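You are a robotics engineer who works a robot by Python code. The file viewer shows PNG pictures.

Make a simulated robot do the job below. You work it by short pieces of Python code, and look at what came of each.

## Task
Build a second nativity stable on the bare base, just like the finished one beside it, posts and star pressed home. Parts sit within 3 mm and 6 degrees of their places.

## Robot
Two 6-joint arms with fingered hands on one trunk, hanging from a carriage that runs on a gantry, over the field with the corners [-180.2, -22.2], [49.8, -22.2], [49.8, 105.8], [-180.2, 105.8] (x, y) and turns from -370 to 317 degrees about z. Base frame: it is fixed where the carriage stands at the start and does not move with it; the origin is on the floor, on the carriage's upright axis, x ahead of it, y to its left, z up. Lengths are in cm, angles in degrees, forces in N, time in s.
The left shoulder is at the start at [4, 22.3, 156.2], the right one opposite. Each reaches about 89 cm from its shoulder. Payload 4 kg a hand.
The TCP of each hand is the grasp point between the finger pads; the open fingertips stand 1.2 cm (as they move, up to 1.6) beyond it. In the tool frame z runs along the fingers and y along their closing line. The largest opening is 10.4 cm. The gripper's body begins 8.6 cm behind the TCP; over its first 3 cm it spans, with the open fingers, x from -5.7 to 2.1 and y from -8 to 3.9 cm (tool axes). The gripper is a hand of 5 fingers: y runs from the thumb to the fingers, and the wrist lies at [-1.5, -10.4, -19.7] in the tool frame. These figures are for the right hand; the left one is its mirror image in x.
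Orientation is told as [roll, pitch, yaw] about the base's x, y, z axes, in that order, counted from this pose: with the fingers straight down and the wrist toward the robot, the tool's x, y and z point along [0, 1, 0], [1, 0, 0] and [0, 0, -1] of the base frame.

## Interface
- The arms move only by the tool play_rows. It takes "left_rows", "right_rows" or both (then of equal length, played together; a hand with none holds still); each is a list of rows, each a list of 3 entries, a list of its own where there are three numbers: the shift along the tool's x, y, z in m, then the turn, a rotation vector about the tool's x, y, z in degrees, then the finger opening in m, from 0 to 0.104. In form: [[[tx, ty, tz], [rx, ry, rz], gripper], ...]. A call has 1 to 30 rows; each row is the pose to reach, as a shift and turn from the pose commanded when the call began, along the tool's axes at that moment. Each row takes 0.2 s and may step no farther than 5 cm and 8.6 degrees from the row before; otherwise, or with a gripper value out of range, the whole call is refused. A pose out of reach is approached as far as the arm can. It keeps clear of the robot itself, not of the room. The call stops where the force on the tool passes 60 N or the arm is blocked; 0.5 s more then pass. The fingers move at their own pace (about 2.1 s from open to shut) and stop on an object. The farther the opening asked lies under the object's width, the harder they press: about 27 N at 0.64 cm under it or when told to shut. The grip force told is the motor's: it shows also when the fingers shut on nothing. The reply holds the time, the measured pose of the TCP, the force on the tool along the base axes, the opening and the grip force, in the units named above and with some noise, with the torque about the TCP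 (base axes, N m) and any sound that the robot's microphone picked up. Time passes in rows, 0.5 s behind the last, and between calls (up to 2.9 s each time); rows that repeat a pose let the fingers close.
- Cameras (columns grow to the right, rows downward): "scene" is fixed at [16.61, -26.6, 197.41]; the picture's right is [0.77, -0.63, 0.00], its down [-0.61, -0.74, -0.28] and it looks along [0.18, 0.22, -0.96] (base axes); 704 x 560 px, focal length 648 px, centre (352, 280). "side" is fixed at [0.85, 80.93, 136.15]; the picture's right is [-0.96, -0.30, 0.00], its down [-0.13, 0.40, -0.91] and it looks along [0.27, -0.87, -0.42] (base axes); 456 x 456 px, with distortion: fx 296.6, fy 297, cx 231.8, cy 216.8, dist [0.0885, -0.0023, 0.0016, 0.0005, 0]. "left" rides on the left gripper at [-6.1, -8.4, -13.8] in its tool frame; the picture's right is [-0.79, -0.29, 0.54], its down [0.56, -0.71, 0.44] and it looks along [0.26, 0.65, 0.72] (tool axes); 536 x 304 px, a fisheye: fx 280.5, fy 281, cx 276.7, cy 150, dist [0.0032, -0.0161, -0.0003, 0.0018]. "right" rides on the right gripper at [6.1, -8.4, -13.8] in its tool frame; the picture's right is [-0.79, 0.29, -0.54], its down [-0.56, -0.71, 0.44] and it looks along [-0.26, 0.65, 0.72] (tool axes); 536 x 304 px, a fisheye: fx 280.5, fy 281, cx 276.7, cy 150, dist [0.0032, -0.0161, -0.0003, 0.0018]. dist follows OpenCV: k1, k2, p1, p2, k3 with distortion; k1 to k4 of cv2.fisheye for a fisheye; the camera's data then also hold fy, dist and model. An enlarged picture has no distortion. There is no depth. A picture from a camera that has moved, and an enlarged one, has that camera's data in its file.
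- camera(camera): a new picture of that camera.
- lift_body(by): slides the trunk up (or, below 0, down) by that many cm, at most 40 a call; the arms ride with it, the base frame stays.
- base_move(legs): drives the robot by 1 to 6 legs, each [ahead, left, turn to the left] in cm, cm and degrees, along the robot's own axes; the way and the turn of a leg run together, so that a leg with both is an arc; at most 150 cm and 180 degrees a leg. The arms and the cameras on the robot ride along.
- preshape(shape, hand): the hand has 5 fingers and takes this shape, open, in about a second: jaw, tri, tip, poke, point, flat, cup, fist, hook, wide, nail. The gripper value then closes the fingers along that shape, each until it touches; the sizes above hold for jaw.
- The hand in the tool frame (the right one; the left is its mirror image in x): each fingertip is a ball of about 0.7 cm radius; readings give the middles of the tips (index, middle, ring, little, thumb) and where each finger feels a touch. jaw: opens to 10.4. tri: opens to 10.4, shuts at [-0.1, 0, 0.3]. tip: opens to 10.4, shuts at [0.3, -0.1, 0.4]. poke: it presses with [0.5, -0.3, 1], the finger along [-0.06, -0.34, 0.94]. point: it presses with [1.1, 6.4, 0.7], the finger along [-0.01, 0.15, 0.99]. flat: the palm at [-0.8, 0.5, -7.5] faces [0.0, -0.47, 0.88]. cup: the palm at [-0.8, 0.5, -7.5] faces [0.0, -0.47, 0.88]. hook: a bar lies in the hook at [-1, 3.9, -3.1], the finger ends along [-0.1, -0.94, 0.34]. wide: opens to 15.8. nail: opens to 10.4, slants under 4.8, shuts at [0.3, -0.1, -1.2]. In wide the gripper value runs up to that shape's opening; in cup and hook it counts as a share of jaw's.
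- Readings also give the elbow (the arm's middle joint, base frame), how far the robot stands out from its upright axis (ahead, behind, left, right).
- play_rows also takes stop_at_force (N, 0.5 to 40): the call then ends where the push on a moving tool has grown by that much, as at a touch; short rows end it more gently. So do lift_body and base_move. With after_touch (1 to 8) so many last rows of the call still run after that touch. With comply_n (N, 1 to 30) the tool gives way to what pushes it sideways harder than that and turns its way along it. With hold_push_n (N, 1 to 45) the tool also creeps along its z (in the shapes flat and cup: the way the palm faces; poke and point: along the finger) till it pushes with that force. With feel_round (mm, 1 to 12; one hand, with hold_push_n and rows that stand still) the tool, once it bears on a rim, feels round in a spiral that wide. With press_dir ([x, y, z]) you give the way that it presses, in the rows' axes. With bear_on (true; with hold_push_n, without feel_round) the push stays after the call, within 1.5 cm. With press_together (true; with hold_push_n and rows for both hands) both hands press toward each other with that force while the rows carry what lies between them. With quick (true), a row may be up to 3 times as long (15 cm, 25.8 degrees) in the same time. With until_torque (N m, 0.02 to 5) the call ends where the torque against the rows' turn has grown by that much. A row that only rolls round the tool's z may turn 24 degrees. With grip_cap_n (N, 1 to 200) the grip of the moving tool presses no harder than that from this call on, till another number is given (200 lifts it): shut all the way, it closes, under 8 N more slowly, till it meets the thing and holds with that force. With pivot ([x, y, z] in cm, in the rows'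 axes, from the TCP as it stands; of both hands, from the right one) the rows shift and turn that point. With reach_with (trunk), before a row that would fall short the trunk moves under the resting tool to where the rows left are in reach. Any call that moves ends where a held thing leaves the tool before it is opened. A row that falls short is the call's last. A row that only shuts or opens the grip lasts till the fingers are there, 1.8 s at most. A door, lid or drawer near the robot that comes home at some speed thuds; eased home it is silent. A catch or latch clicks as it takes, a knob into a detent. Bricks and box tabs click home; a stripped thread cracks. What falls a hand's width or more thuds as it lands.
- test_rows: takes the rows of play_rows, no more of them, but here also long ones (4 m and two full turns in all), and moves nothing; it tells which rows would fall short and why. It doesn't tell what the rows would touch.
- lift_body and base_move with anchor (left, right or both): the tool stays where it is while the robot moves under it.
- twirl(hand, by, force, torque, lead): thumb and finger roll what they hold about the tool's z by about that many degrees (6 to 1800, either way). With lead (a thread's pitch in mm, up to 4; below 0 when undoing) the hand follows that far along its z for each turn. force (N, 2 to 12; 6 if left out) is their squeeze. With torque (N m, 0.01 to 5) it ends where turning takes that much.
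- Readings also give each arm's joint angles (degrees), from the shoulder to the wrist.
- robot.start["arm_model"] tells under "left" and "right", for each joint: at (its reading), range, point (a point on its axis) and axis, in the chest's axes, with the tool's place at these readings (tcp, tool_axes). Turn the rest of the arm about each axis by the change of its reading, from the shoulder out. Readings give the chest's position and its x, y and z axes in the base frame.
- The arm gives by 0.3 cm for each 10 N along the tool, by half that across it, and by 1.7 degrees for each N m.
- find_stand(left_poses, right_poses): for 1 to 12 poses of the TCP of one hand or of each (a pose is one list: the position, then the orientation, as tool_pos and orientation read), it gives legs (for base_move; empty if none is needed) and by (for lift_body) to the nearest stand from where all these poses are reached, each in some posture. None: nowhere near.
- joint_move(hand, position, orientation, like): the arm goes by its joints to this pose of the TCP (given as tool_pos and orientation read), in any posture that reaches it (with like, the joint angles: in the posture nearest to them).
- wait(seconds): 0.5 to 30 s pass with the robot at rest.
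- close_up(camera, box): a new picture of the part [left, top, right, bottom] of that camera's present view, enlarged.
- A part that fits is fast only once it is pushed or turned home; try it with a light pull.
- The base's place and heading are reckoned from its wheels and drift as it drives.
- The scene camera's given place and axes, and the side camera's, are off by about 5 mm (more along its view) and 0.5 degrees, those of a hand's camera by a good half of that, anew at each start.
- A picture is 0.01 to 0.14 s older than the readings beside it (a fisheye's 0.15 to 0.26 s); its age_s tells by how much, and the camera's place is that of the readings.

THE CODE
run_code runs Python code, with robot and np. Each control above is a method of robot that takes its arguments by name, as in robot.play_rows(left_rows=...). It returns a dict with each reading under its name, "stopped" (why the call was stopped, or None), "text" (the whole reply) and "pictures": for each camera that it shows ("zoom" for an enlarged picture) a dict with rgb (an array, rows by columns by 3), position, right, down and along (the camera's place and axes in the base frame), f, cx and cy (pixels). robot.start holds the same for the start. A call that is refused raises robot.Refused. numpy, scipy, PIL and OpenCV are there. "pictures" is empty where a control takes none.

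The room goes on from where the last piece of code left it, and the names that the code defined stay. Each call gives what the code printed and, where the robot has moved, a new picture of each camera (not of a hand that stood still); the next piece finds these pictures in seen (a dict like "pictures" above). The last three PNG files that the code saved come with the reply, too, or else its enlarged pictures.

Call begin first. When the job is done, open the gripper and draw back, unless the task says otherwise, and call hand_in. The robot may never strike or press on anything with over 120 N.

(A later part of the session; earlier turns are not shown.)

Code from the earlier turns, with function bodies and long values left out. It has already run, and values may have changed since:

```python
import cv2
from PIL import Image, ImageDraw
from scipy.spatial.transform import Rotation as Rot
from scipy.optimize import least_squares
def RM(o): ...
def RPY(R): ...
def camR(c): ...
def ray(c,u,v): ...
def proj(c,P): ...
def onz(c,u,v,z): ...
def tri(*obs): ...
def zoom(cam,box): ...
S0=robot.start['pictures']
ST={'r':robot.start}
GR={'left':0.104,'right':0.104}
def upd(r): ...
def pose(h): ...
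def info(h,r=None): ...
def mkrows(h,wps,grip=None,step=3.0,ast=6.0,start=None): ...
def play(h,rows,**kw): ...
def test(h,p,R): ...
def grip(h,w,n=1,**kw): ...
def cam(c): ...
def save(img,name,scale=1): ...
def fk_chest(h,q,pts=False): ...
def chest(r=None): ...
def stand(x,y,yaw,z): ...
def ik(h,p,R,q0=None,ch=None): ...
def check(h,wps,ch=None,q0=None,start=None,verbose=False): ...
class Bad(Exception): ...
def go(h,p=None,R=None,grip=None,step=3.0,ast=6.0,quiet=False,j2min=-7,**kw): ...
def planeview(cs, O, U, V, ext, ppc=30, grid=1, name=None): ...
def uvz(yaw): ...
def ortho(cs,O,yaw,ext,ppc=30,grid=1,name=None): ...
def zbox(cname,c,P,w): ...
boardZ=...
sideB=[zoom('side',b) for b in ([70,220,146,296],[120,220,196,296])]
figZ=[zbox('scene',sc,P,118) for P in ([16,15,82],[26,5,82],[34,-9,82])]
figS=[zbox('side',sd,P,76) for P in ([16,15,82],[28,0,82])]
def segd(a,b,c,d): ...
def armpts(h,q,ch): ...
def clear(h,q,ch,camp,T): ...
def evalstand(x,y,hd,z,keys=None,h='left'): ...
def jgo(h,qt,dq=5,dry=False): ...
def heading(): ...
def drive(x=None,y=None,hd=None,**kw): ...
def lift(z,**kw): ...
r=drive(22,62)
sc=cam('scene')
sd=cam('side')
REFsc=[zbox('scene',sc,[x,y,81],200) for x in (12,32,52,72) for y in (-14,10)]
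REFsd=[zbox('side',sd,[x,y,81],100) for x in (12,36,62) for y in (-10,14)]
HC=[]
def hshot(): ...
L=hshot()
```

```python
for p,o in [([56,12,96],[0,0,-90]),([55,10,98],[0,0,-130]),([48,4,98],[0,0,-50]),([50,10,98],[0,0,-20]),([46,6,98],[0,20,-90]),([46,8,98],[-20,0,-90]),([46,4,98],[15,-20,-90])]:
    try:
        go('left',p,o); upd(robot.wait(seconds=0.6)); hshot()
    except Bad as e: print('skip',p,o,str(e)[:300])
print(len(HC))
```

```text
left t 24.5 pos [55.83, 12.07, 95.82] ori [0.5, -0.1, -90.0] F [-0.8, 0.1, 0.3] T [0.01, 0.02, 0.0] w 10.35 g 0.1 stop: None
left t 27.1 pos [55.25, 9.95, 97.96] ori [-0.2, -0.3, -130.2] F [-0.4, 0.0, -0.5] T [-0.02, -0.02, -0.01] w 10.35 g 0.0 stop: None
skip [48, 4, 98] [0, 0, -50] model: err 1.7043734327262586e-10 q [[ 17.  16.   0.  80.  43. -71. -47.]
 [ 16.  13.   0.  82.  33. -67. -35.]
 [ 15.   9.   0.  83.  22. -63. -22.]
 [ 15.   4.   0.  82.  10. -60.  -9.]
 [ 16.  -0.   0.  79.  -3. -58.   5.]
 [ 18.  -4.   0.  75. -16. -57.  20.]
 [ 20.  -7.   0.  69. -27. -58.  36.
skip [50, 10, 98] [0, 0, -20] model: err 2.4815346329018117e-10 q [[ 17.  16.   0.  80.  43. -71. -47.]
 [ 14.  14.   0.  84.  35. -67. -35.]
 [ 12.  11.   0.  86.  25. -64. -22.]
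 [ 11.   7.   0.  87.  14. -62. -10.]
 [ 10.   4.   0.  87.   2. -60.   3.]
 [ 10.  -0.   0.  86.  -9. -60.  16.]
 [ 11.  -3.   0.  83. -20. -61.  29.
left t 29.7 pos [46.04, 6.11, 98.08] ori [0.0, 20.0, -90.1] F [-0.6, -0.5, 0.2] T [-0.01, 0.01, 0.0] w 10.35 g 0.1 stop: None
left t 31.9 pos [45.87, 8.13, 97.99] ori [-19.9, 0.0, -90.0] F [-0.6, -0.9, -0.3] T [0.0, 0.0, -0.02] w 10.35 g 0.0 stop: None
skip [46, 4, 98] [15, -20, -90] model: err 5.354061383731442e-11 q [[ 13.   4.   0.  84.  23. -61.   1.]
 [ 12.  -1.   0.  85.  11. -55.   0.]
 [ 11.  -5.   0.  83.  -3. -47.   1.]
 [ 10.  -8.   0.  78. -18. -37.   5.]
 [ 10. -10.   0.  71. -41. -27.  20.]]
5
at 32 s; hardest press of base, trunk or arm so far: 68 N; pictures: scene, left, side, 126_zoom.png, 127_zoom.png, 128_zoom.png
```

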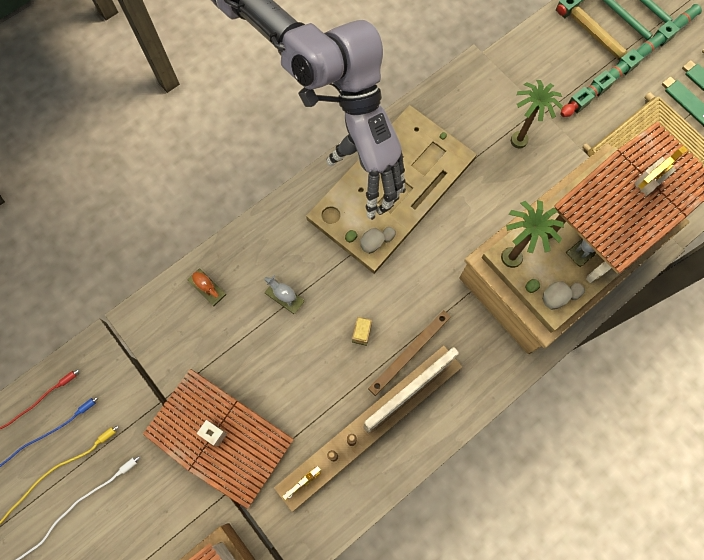

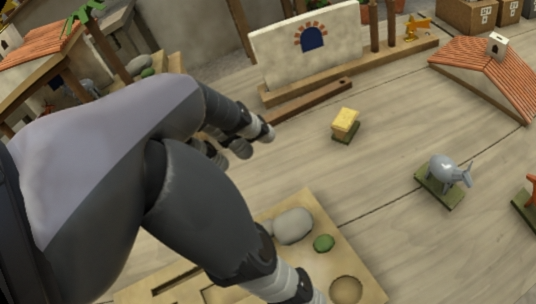

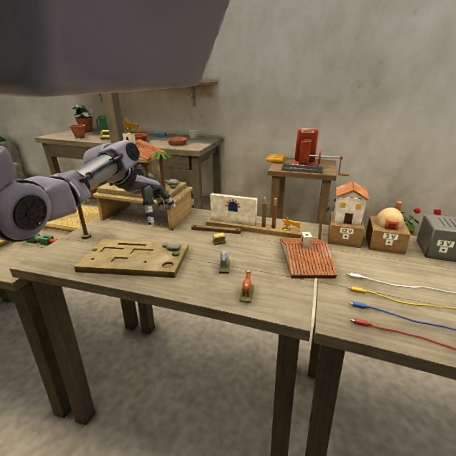

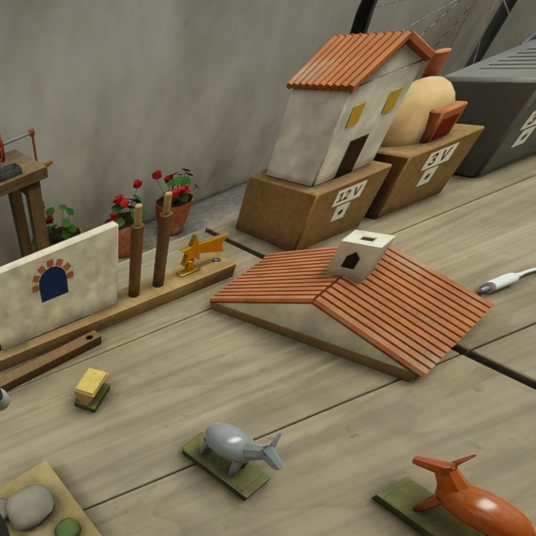

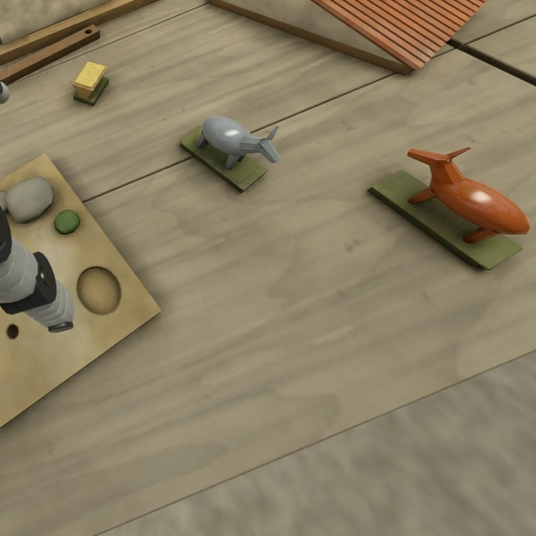

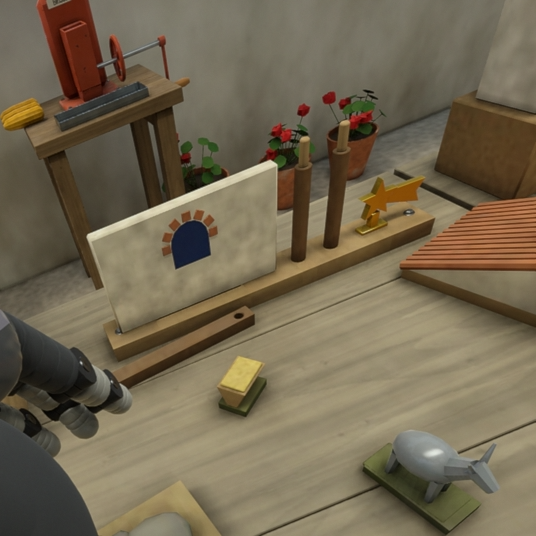

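```python
for p,o in [([58,8,98],[12,-12,-90]),([60,8,98],[0,0,-50]),([64,10,97],[0,0,-25]),([56,10,100],[0,0,-90])]:
    try:
        go('left',p,o); upd(robot.wait(seconds=0.6)); hshot()
    except Bad as e: print('skip',p,o,str(e)[:300])
CAL={'scene':np.zeros(6),'side':np.zeros(6),'left':np.zeros(6)}
def corr(c,x):
    # x: shift (cm) and rotation (deg) in the camera's own axes
    Rm=camR(c).T; U_,_,V_=np.linalg.svd(Rm); Rm=U_@V_
    d=dict(c); d['position']=np.array(c['position'])+Rm@x[:3]
    Rn=Rm@Rot.from_rotvec(np.radians(x[3:])).as_matrix()
    d['right'],d['down'],d['along']=Rn.T; return d
EXT=[0,80,-28,26];PPC=12
def hp(im):
    g=np.log(im.astype(np.float32).mean(2)+5); return cv2.GaussianBlur(g,(0,0),1.2)-cv2.GaussianBlur(g,(0,0),7)
def tmask(im):
    f=cv2.GaussianBlur(im.astype(np.float32),(0,0),2)+1; r=f[...,0]/f[...,1]; b=f[...,2]/f[...,1]
    return (r>0.98)&(r<1.13)&(b>0.68)&(b<0.9)&(f[...,1]>70)
def match(ref,c,z,half=26,sr=7,stp=20):
    im=ortho([c],[0,0,z],0,EXT,ppc=PPC); A=hp(ref);B=hp(im); out=[]
    m=(tmask(ref)&tmask(im)).astype(np.uint8); m=cv2.morphologyEx(m,cv2.MORPH_CLOSE,np.ones((7,7),np.uint8)); m=cv2.erode(m,np.ones((15,15),np.uint8))
    for y in range(half+sr,A.shape[0]-half-sr,stp):
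        for x in range(half+sr,A.shape[1]-half-sr,stp):
            if m[y-half:y+half,x-half:x+half].mean()<0.995: continue
            T=A[y-half:y+half+1,x-half:x+half+1]; S=B[y-half-sr:y+half+sr+1,x-half-sr:x+half+sr+1]
            n=cv2.matchTemplate(S,T,cv2.TM_CCOEFF_NORMED); j,i=np.unravel_index(n.argmax(),n.shape)
            if n[j,i]<0.8 or min(i,j)<1 or max(i,j)>2*sr-1: continue
            g=np.array([n[j,i+1]-n[j,i-1],n[j+1,i]-n[j-1,i]])/2
            hxy=(n[j+1,i+1]+n[j-1,i-1]-n[j+1,i-1]-n[j-1,i+1])/4
            H=-np.array([[n[j,i+1]+n[j,i-1]-2*n[j,i],hxy],[hxy,n[j+1,i]+n[j-1,i]-2*n[j,i]]])
            if np.linalg.eigvalsh(H)[0]<0.002: continue
            d=np.linalg.solve(H,g)+[i-sr,j-sr]
            Pa=np.array([EXT[0]+x/PPC,EXT[3]-y/PPC,z]); Pb=Pa+np.array([d[0],-d[1],0])/PPC
            out.append((Pa,Pb,np.sqrt(np.minimum(np.abs(np.diag(H))/0.03,1))))
    return out
def onzs(c,uv,z):
    d=np.c_[(uv[:,0]-c['cx'])/c['f'],(uv[:,1]-c['cy'])/c['f'],np.ones(len(uv))]@camR(c)
    return c['position']+d*((z-c['position'][2])/d[:,2:3])
def gather(zt):
    ref=ortho([corr(c,CAL['scene']) for c in REFsc],[0,0,zt],0,EXT,ppc=PPC); M=[]
    for nm,c,k in [('side',c,-1) for c in REFsd]+[('left',c,k) for k,(r_,L) in enumerate(HC) for c in L]:
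        cc=corr(c,CAL[nm]); o=match(ref,cc,zt)
        if len(o)<2: continue
        M.append((nm,c,k,proj(corr(REFsc[0],CAL['scene']),[a[0] for a in o]),proj(cc,[a[1] for a in o]),np.array([a[2] for a in o])))
    return M
M=gather(81); print([(m[0],m[2],len(m[3])) for m in M])
```

```text
left t 34.1 pos [58.15, 7.82, 97.9] ori [11.7, -12.0, -89.9] F [-0.2, 0.2, 0.4] T [-0.01, -0.05, 0.01] w 10.35 g 0.0 stop: None
left t 36.6 pos [60.04, 8.06, 97.98] ori [0.4, -0.2, -49.9] F [-0.1, -0.2, -0.2] T [0.01, -0.01, 0.03] w 10.35 g 0.1 stop: None
left t 38.6 pos [64.13, 9.82, 97.0] ori [-0.3, 0.1, -24.7] F [0.2, -0.5, 1.1] T [-0.01, 0.03, 0.02] w 10.35 g 0.0 stop: None
left t 41.7 pos [55.84, 10.13, 100.27] ori [0.1, 0.4, -90.2] F [0.4, -0.2, -0.6] T [0.01, -0.04, 0.0] w 10.35 g 0.0 stop: None
[('side', -1, 4), ('side', -1, 27), ('side', -1, 3), ('side', -1, 5), ('left', 0, 153), ('left', 0, 127), ('left', 0, 85), ('left', 1, 74), ('left', 1, 50), ('left', 1, 55), ('left', 2, 31), ('left', 2, 31), ('left', 2, 14), ('left', 3, 159), ('left', 3, 105), ('left', 3, 99), ('left', 4, 8), ('left', 4, 29), ('left', 4, 5), ('left', 5, 75), ('left', 5, 61), ('left', 5, 51), ('left', 6, 82), ('left', 6, 75), ('left', 6, 53), ('left', 7, 54), ('left', 7, 55), ('left', 7, 37), ('left', 8, 126), ('left', 8, 95), ('left', 8, 78)]
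at 42 s; hardest press of base, trunk or arm so far: 68 N; pictures: scene, left, side, 151_zoom.png, 152_zoom.png, 153_zoom.png
```

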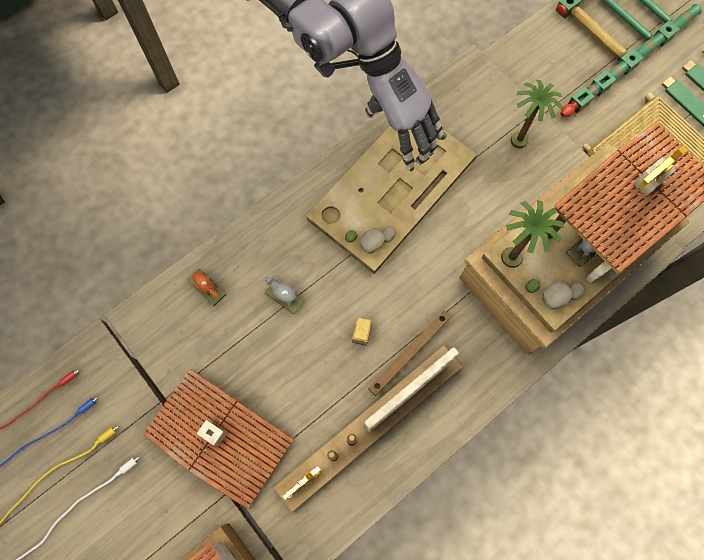

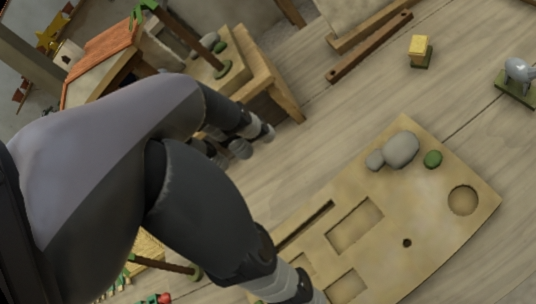

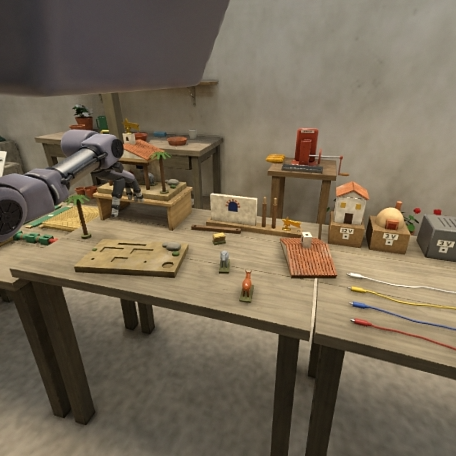

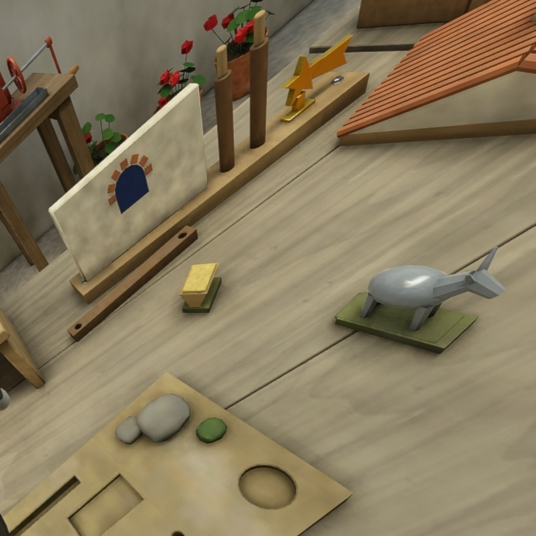

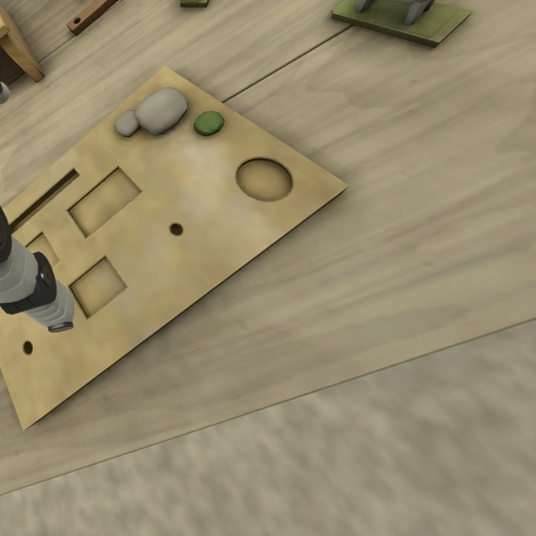

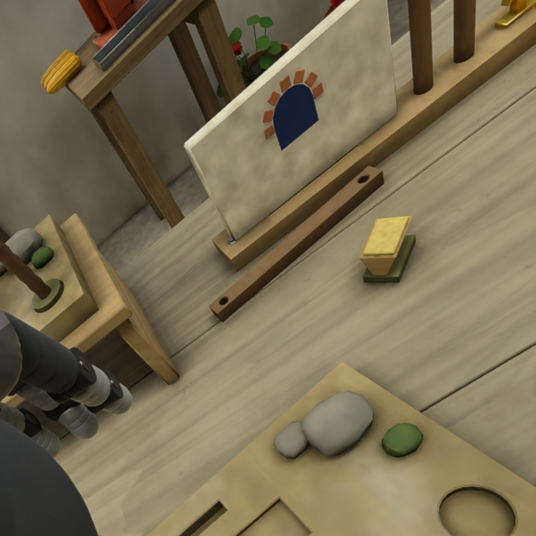

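```python
def fitcal(M,zt):
    def res(x,det=False):
        cs=corr(REFsc[0],x[:6]); out=[]
        for nm,c,k,ua,ub,w in M:
            cc=corr(c,x[6:12] if nm=='side' else x[12:18])
            d=(onzs(cs,ua,x[18])-onzs(cc,ub,x[18]))[:,:2]
            out.append(d if det else (d*w/0.05*(1 if nm=='side' else 0.4)).ravel())
        if det: return out
        pri=np.r_[x[:3]/[.5,.5,1],x[3:6]/.5,x[6:9]/[.5,.5,1],x[9:12]/.5,x[12:15]/[.3,.3,.5],x[15:18]/.3]
        return np.r_[np.concatenate(out),pri]
    s=least_squares(res,np.r_[CAL['scene'],CAL['side'],CAL['left'],zt],loss='soft_l1')
    sdv=np.sqrt(np.diag(np.linalg.inv(s.jac.T@s.jac)))
    return s.x,res(s.x,True),sdv
ZT=81
for it in range(2):
    x,D,sdv=fitcal(M,ZT); CAL['scene'],CAL['side'],CAL['left'],ZT=x[:6],x[6:12],x[12:18],x[18]
    print(x.round(3)); print(sdv.round(3))
    if it==0: M=gather(ZT)
for m,d in zip(M,D): print(m[0],m[2],len(d),np.median(d,0).round(3),(1.48*np.median(np.abs(d-np.median(d,0)),0)).round(3))
```

```text
[ 0.68  1.25 -1.08  0.26 -0.14 -0.31  0.52 -0.12 -0.55 -0.29 -0.02  0.01 -0.08 -0.36  0.25 -0.32  0.3   0.11 80.08]
[0.16 0.21 0.11 0.1  0.07 0.05 0.25 0.15 0.15 0.08 0.15 0.05 0.04 0.04 0.03 0.04 0.06 0.04 0.04]
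[ 0.59  0.69 -0.77 -0.02 -0.19  0.09  0.19  0.39 -0.73 -0.24  0.22  0.27  0.23 -0.02  0.49  0.04  0.41  0.27 79.71]
[0.12 0.17 0.09 0.08 0.06 0.02 0.2  0.13 0.12 0.07 0.12 0.04 0.02 0.02 0.02 0.02 0.03 0.02 0.03]
side -1 5 [ 0.02 -0.  ] [0.01 0.  ]
side -1 27 [-0.  0.] [0.01 0.  ]
side -1 3 [-0.01  0.  ] [0.   0.01]
side -1 6 [-0.   -0.01] [0. 0.]
left 0 151 [0.1  0.22] [0.12 0.01]
left 0 130 [0.05 0.2 ] [0.07 0.04]
left 0 88 [0.05 0.2 ] [0.06 0.01]
left 1 141 [-0.03  0.04] [0.04 0.03]
left 1 56 [-0.02  0.04] [0.04 0.02]
left 1 75 [-0.04  0.02] [0.03 0.03]
left 2 189 [0.04 0.01] [0.04 0.02]
left 2 66 [0.04 0.02] [0.03 0.05]
left 2 137 [ 0.01 -0.01] [0.04 0.04]
left 3 152 [-0.01 -0.03] [0.02 0.01]
left 3 106 [-0.01 -0.04] [0.02 0.01]
left 3 99 [-0.01 -0.05] [0.01 0.03]
left 4 116 [-0.09 -0.01] [0.03 0.02]
left 4 200 [-0.09 -0.01] [0.03 0.01]
left 4 105 [-0.09 -0.02] [0.03 0.02]
left 5 92 [-0.12 -0.04] [0.03 0.02]
left 5 60 [-0.13 -0.05] [0.03 0.01]
left 5 52 [-0.12 -0.06] [0.02 0.02]
left 6 78 [ 0.04 -0.03] [0.01 0.02]
left 6 73 [ 0.04 -0.03] [0.01 0.02]
left 6 52 [ 0.04 -0.04] [0.02 0.01]
left 7 49 [-0.04  0.06] [0.02 0.01]
left 7 53 [-0.03  0.07] [0.02 0.01]
left 7 35 [-0.03  0.05] [0.03 0.01]
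left 8 154 [ 0.07 -0.08] [0.03 0.02]
left 8 94 [ 0.06 -0.08] [0.03 0.02]
left 8 77 [ 0.06 -0.1 ] [0.02 0.01]
at 42 s; hardest press of base, trunk or arm so far: 68 N; pictures: none, as the robot has not moved
```

```python
def fitcal2(M,zt,zfix=None):
    K=len(HC)
    def res(x,det=False):
        cs=corr(REFsc[0],x[:6]); out=[]; e=x[19:].reshape(K,6)
        for nm,c,k,ua,ub,w in M:
            cc=corr(c,x[6:12] if nm=='side' else x[12:18]+e[k])
            d=(onzs(cs,ua,x[18])-onzs(cc,ub,x[18]))[:,:2]
            out.append(d if det else (d*w/0.02*(1 if nm=='side' else 0.4)).ravel())
        if det: return out
        sg=np.tile([.04,.04,.04,.08,.08,.08],(K,1)); sg[0]*=5
        pri=np.r_[x[:3]/[.5,.5,1],x[3:6]/.5,x[6:9]/[.5,.5,1],x[9:12]/.5,x[12:15]/[.3,.3,.5],x[15:18]/.3,(e/sg).ravel()]
        if zfix is not None: pri=np.r_[pri,(x[18]-zfix)/0.03]
        r=np.concatenate(out); r=np.sign(r)*np.sqrt(2*(np.sqrt(1+r*r)-1))
        return np.r_[r,pri]
    s=least_squares(res,np.r_[CAL['scene'],CAL['side'],CAL['left'],zt,np.zeros(6*K)])
    sdv=np.sqrt(np.diag(np.linalg.inv(s.jac.T@s.jac)))
    return s.x,res(s.x,True),sdv
for it in range(2):
    M=gather(ZT)
    x,D,sdv=fitcal2(M,ZT); CAL['scene'],CAL['side'],CAL['left'],ZT=x[:6],x[6:12],x[12:18],x[18]
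    print(x[:19].round(3)); print(sdv[:19].round(3))
print(x[19:].reshape(-1,6).round(2))
for m,d in zip(M,D): print(m[0],m[2],len(d),np.median(d,0).round(3),(1.48*np.median(np.abs(d-np.median(d,0)),0)).round(3))
```

```text
[ 0.61  0.54  0.29  0.07 -0.1  -0.07 -0.09  0.15  0.33 -0.28  0.12  0.18  0.22  0.16  0.55  0.21  0.12  0.08 80.04]
[0.12 0.12 0.3  0.03 0.04 0.1  0.19 0.1  0.26 0.03 0.1  0.05 0.06 0.05 0.07 0.06 0.06 0.08 0.11]
[ 0.65  0.51  0.2   0.05 -0.13 -0.05 -0.07  0.16  0.22 -0.26  0.12  0.19  0.23  0.15  0.52  0.2   0.11  0.08 80.04]
[0.12 0.12 0.3  0.04 0.04 0.1  0.19 0.1  0.26 0.03 0.11 0.05 0.06 0.05 0.07 0.06 0.06 0.08 0.11]
[[ 0.1   0.22  0.12 -0.05  0.    0.03]
 [-0.03  0.   -0.    0.01  0.07  0.03]
 [ 0.11  0.02  0.07 -0.05  0.02  0.02]
 [-0.06  0.03 -0.03 -0.07 -0.03 -0.  ]
 [ 0.01 -0.04 -0.    0.02  0.03  0.03]
 [ 0.04 -0.01  0.    0.08  0.02 -0.02]
 [-0.02 -0.01 -0.    0.06 -0.05 -0.03]
 [-0.03 -0.   -0.07 -0.01 -0.01 -0.03]
 [-0.03 -0.    0.03 -0.02 -0.05  0.01]]
side -1 3 [ 0.01 -0.  ] [0.01 0.  ]
side -1 26 [-0.  0.] [0.01 0.  ]
side -1 5 [-0.01  0.  ] [0.02 0.  ]
side -1 5 [ 0.01 -0.01] [0.01 0.  ]
left 0 148 [-0.  0.] [0.02 0.01]
left 0 127 [-0.  0.] [0.02 0.01]
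left 0 85 [-0.   -0.01] [0.01 0.01]
left 1 141 [0. 0.] [0.03 0.01]
left 1 55 [0.01 0.  ] [0.02 0.01]
left 1 73 [-0.   -0.01] [0.03 0.01]
left 2 185 [0.   0.01] [0.02 0.01]
left 2 65 [-0.01  0.  ] [0.03 0.01]
left 2 135 [-0.01 -0.01] [0.02 0.01]
left 3 151 [-0.  0.] [0.02 0.01]
left 3 104 [-0. -0.] [0.01 0.  ]
left 3 100 [ 0.   -0.01] [0.01 0.01]
left 4 107 [-0.    0.01] [0.02 0.01]
left 4 189 [ 0. -0.] [0.02 0.01]
left 4 99 [-0.   -0.01] [0.02 0.01]
left 5 86 [-0.    0.01] [0.02 0.01]
left 5 61 [-0.  0.] [0.02 0.  ]
left 5 49 [-0.   -0.01] [0.01 0.01]
left 6 76 [-0.01  0.  ] [0.01 0.  ]
left 6 70 [0. 0.] [0.01 0.01]
left 6 52 [ 0.01 -0.01] [0.01 0.  ]
left 7 51 [-0. -0.] [0.01 0.  ]
left 7 53 [0.01 0.  ] [0.01 0.01]
left 7 35 [ 0.01 -0.01] [0.01 0.01]
left 8 151 [0.   0.01] [0.02 0.01]
left 8 92 [0.01 0.  ] [0.02 0.01]
left 8 75 [-0.01 -0.01] [0.02 0.  ]
at 42 s; hardest press of base, trunk or arm so far: 68 N; pictures: none, as the robot has not moved
```

```python
def C_(c,nm): return corr(c,CAL[nm])
def Z(nm,P,w,base=None):
    b=C_(base or {'scene':S0['scene'],'side':S0['side']}.get(nm) or cam(nm),nm)
    if nm=='left':
        u,v=proj(b,P)[0]; box=[u-w/2,v-w/2,u+w/2,v+w/2]
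        l=np.clip(box[0],0,536-w); t=np.clip(box[1],0,304-w)
        return C_(zoom(nm,[round(l),round(t),round(l+w),round(t+w)]),nm)
    return C_(zbox(nm,b,P,w),nm)
def shape(s,h='left'):
    r=upd(robot.preshape(shape=s,hand=h)); GR[h]=min(0.104,r[h+'_width']/100); return r
go('left',[50,12,96],[0,0,-90])
ims=[]
for s in ('tri','tip','jaw'):
    shape(s)
    for w in (5,3,1.5):
        r=grip('left',w); print(s,w,r['left_fingertips'])
    p=pose('left')[0]
    a=Z('scene',p+[0,0,3],118); b=Z('side',p+[0,0,3],76); c=cam('left')
    im=np.zeros((456,704+456+536,3),np.uint8); im[:,:704]=a['rgb'][50:506]; im[:,704:1160]=b['rgb']; im[:304,1160:]=c['rgb']
    save(im,s+'.png')
```

```text
left t 43.4 pos [50.21, 12.07, 95.79] ori [0.1, -0.1, -90.2] F [-0.8, 1.0, 0.5] T [0.01, 0.01, -0.02] w 10.35 g 0.0 stop: None
left t 46.0 pos [50.22, 12.04, 95.83] ori [0.1, -0.1, -90.2] F [-0.5, 0.0, 0.7] T [0.01, -0.02, -0.01] w 4.87 g 0.0 stop: None
tri 5 [[-0.79, 3.21, 0.4], [1.01, 3.23, 0.38], [2.59, -0.72, -5.63], [4.17, -0.97, -6.13], [0.01, -3.18, 0.31]]
left t 47.3 pos [50.22, 12.04, 95.83] ori [0.1, -0.1, -90.2] F [0.1, 0.0, 0.2] T [-0.03, 0.0, 0.03] w 2.85 g 0.1 stop: None
tri 3 [[-0.72, 2.14, 0.42], [1.05, 2.15, 0.42], [2.64, -0.71, -5.48], [4.17, -0.97, -6.13], [0.0, -2.22, 0.35]]
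left t 48.6 pos [50.22, 12.04, 95.83] ori [0.1, -0.1, -90.2] F [0.1, 0.4, -0.5] T [0.01, -0.02, -0.02] w 1.24 g 0.0 stop: None
tri 1.5 [[-0.53, 0.86, 0.23], [1.07, 0.79, 0.11], [2.61, -0.75, -5.78], [4.2, -1.03, -6.36], [-0.11, -0.31, -0.11]]
left t 51.1 pos [50.22, 12.04, 95.83] ori [0.1, -0.1, -90.2] F [-0.1, -0.4, -0.1] T [-0.05, -0.01, -0.02] w 5.11 g 0.0 stop: None
tip 5 [[-0.83, 3.05, 0.42], [0.97, -0.43, -4.64], [2.55, -0.77, -5.55], [4.21, -0.98, -6.15], [-0.05, -3.27, 0.41]]
left t 52.5 pos [50.22, 12.04, 95.83] ori [0.1, -0.1, -90.2] F [-0.4, -0.7, 0.0] T [0.03, -0.04, 0.01] w 2.82 g 0.1 stop: None
tip 3 [[-0.73, 1.77, 0.3], [1.06, -0.39, -4.77], [2.54, -0.74, -5.56], [4.21, -0.98, -6.15], [-0.01, -1.87, 0.1]]
left t 53.6 pos [50.22, 12.04, 95.83] ori [0.1, -0.1, -90.2] F [-0.4, 0.0, -1.1] T [0.0, 0.01, 0.02] w 1.41 g 0.1 stop: None
tip 1.5 [[-0.66, 1.38, 0.29], [1.02, -0.36, -4.76], [2.54, -0.74, -5.56], [4.18, -1.05, -6.13], [-0.08, -1.49, 0.31]]
left t 56.2 pos [50.22, 12.04, 95.83] ori [0.1, -0.1, -90.2] F [-0.2, -0.2, -0.5] T [-0.02, 0.01, -0.01] w 4.91 g 0.0 stop: None
jaw 5 [[-0.78, 3.23, 0.46], [0.94, 3.1, 0.38], [2.91, 3.28, 0.02], [4.96, 3.18, -1.19], [-0.02, -3.21, 0.27]]
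left t 57.6 pos [50.22, 12.04, 95.83] ori [0.1, -0.1, -90.2] F [0.5, -0.4, -0.3] T [-0.02, 0.0, 0.03] w 3.09 g 0.1 stop: None
jaw 3 [[-0.75, 2.17, 0.4], [1.02, 2.19, 0.33], [2.81, 2.22, 0.03], [4.78, 2.31, -1.22], [-0.02, -2.28, 0.31]]
left t 58.7 pos [50.22, 12.04, 95.83] ori [0.1, -0.1, -90.2] F [0.3, -0.4, 0.4] T [0.01, 0.0, 0.0] w 1.37 g 0.1 stop: None
jaw 1.5 [[-0.72, 1.44, 0.4], [0.99, 1.51, 0.38], [2.68, 1.45, -0.12], [4.64, 1.65, -1.23], [0.02, -1.45, 0.34]]
at 59 s; hardest press of base, trunk or arm so far: 68 N; pictures: scene, left, side, tri.png, tip.png, jaw.png
```

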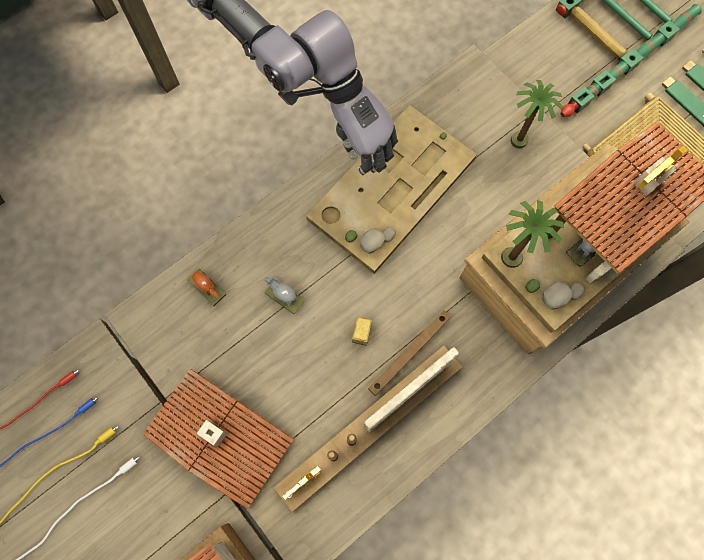

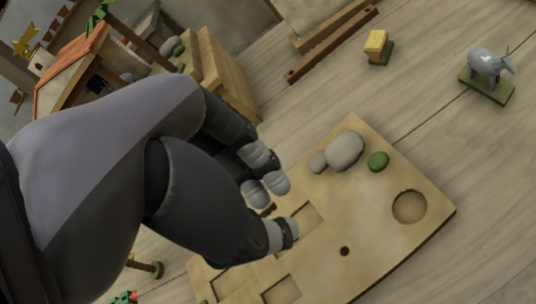

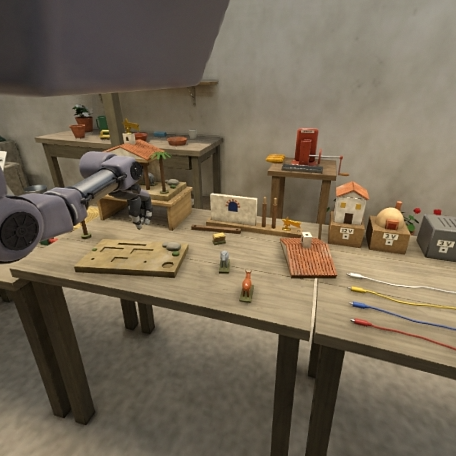

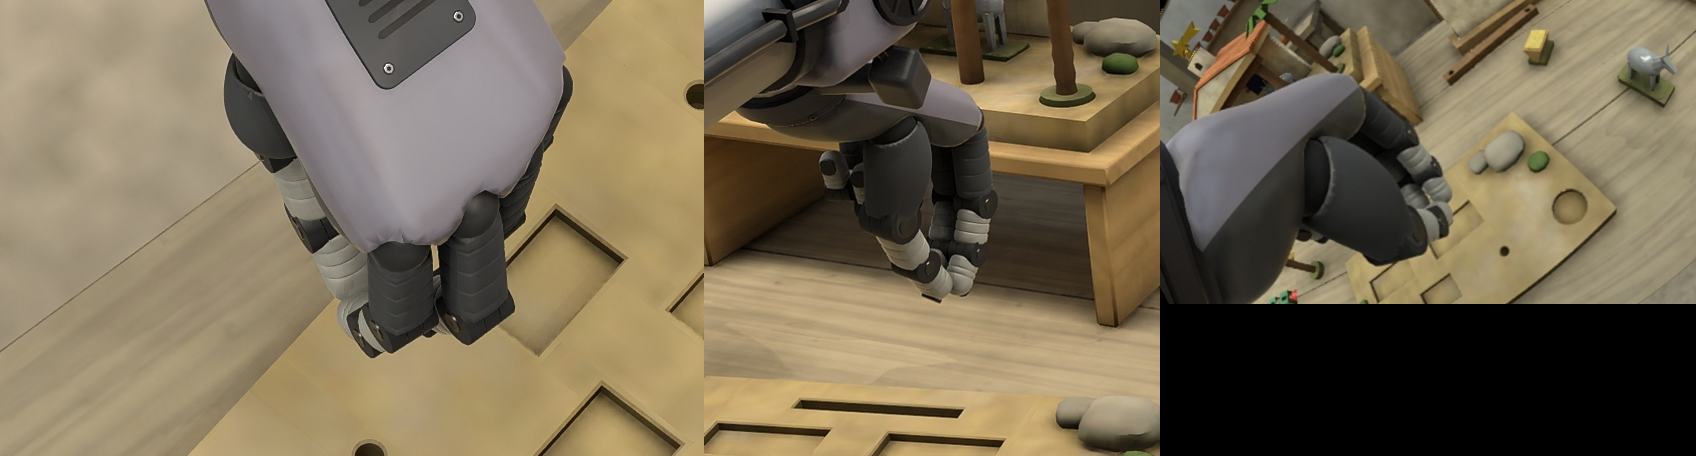

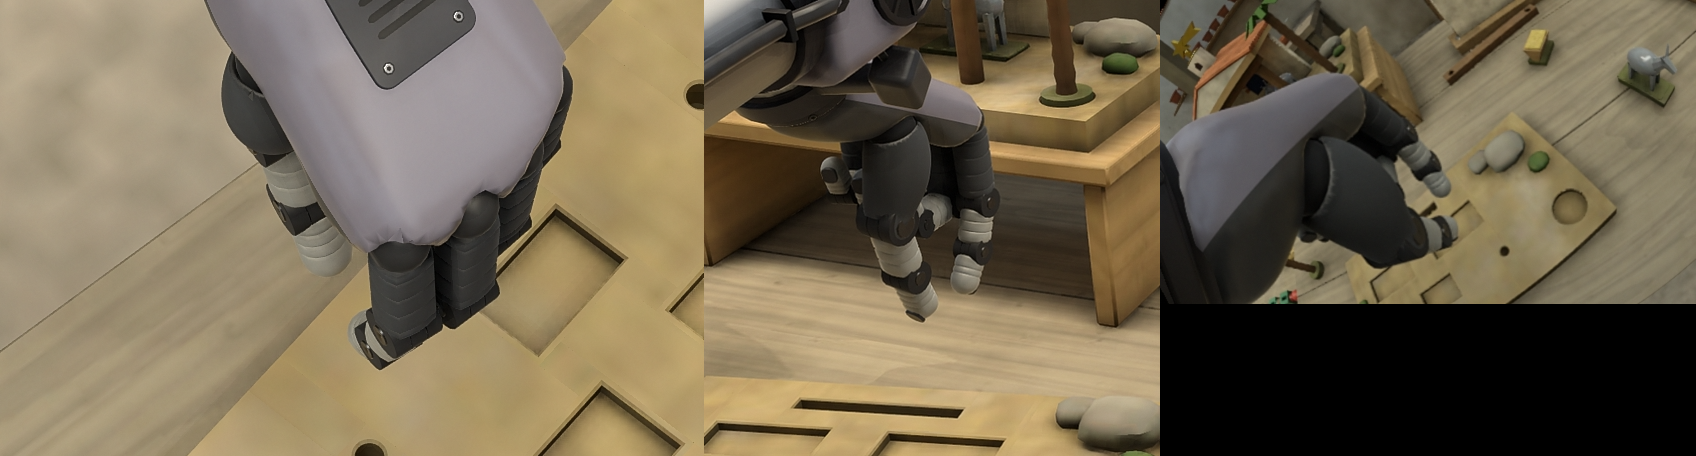

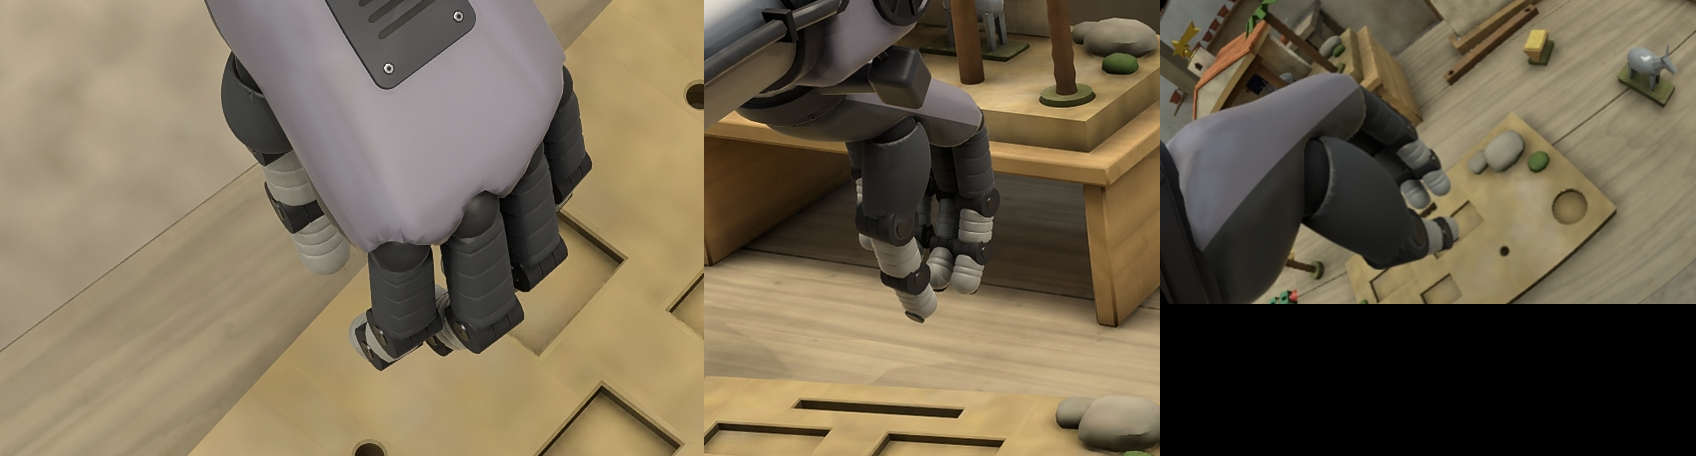

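```python
Cs=lambda L:[C_(c,'scene') for c in (L if isinstance(L,list) else [L])]
Cd=lambda L:[C_(c,'side') for c in (L if isinstance(L,list) else [L])]
# old ortho pixel -> observation in a raw camera
O_=np.array([59.35,14.05,82.95]);U_,V_=uvz(10.4)
def obs(c,nm,x,y):
    P=O_+U_*(x/36-21)+V_*(5-y/36); u,v=proj(c,P)[0]; return (C_(c,nm),u,v)
for n,a,b in [('h1',(447.5,180),(451,184)),('h2',(1063,181),(1067,180)),('c1',(57,19),(60,25)),('c2',(1185,20),(1188,19)),('c3',(1185,629),(1193,632)),('c4',(57,628),(64,639))]:
    print(n,tri(obs(boardZ[0],'scene',*a),obs(sideB[0],'side',*b)))
a=ortho(Cs(boardZ),[60,14,82],10.4,[-21,13,-14,6],ppc=36,name='a.png')
a=ortho([C_(c,'left') for c in HC[8][1][:2]],[60,14,82],10.4,[-21,13,-14,6],ppc=36,name='b.png')
a=ortho(Cd(sideB),[60,14,82],10.4,[-21,13,-14,6],ppc=36,name='c.png')
```

```text
h1 (array([51.12, 12.18, 82.22]), array([0., 0.]))
h2 (array([68.02, 15.28, 82.21]), array([0.01, 0.01]))
c1 (array([39.6 , 14.61, 82.23]), array([0., 0.]))
c2 (array([70.53, 20.31, 82.24]), array([0.01, 0.01]))
c3 (array([73.61,  3.61, 82.22]), array([0.01, 0.01]))
c4 (array([42.68, -2.09, 82.22]), array([0., 0.]))
at 59 s; hardest press of base, trunk or arm so far: 68 N; pictures: a.png, b.png, c.png
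```

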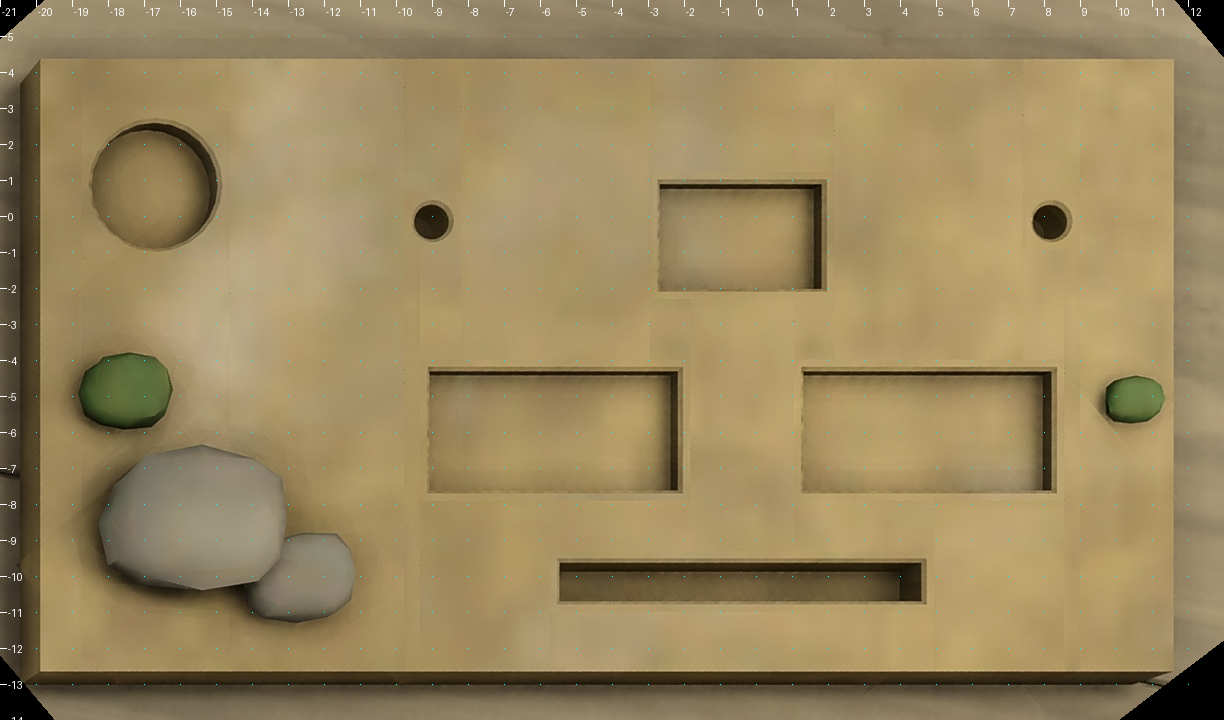

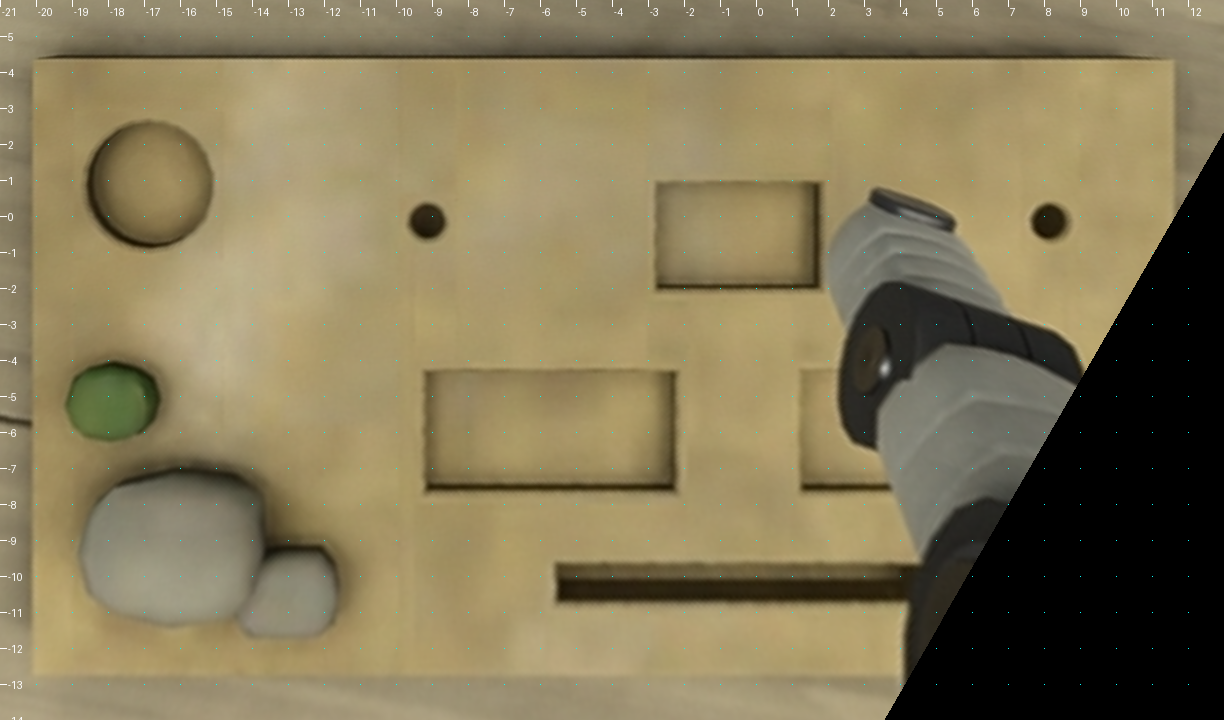

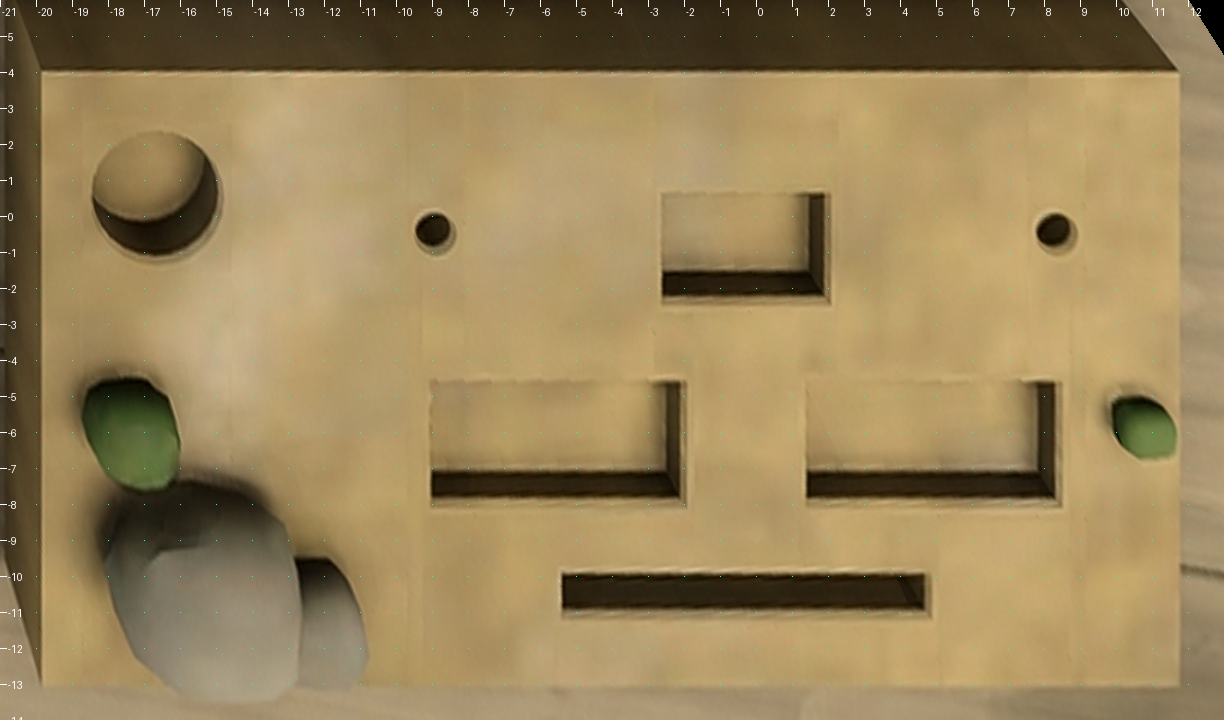

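```python
BO=np.array([59.57,13.73,82.22]);BY=10.42;BU,BV=uvz(BY)
def B(u,v,z=0): return BO+BU*u+BV*v+[0,0,z]
ortho(Cs(figZ),[0,0,80.9],0,[13,38,-13,21],ppc=30,name='a.png')
ortho(Cd(figS),[0,0,80.9],0,[13,38,-13,21],ppc=30,name='b.png')
L4=[C_(c,'left') for c in HC[4][1]]; L8=[C_(c,'left') for c in HC[8][1]]
a=planeview(L8,[26.6,4.9,80.04],uvz(104)[0],[0,0,1],[-5,5,-1,7],ppc=45,name='t1.png')
b=planeview(L4[1],[16.6,15.8,80.04],uvz(96)[0],[0,0,1],[-5,5,-1,7],ppc=45,name='t2.png')
c=planeview(Cd(figS),[33.4,-9.2,80.04],-uvz(38)[0],[0,0,1],[-4,4,-1,7],ppc=45,name='t3.png')
def cat(names,out):
    ims=[np.array(Image.open(n)) if isinstance(n,str) else n for n in names]; H=max(i.shape[0] for i in ims)
    save(np.hstack([np.pad(i,((0,H-i.shape[0]),(0,4),(0,0))) for i in ims]),out)
import os
cat(['t1.png','t2.png','t3.png'],'c.png')
for n in('t1.png','t2.png','t3.png'): os.remove(n)
```

```text
at 59 s; hardest press of base, trunk or arm so far: 68 N; pictures: a.png, b.png, c.png
```

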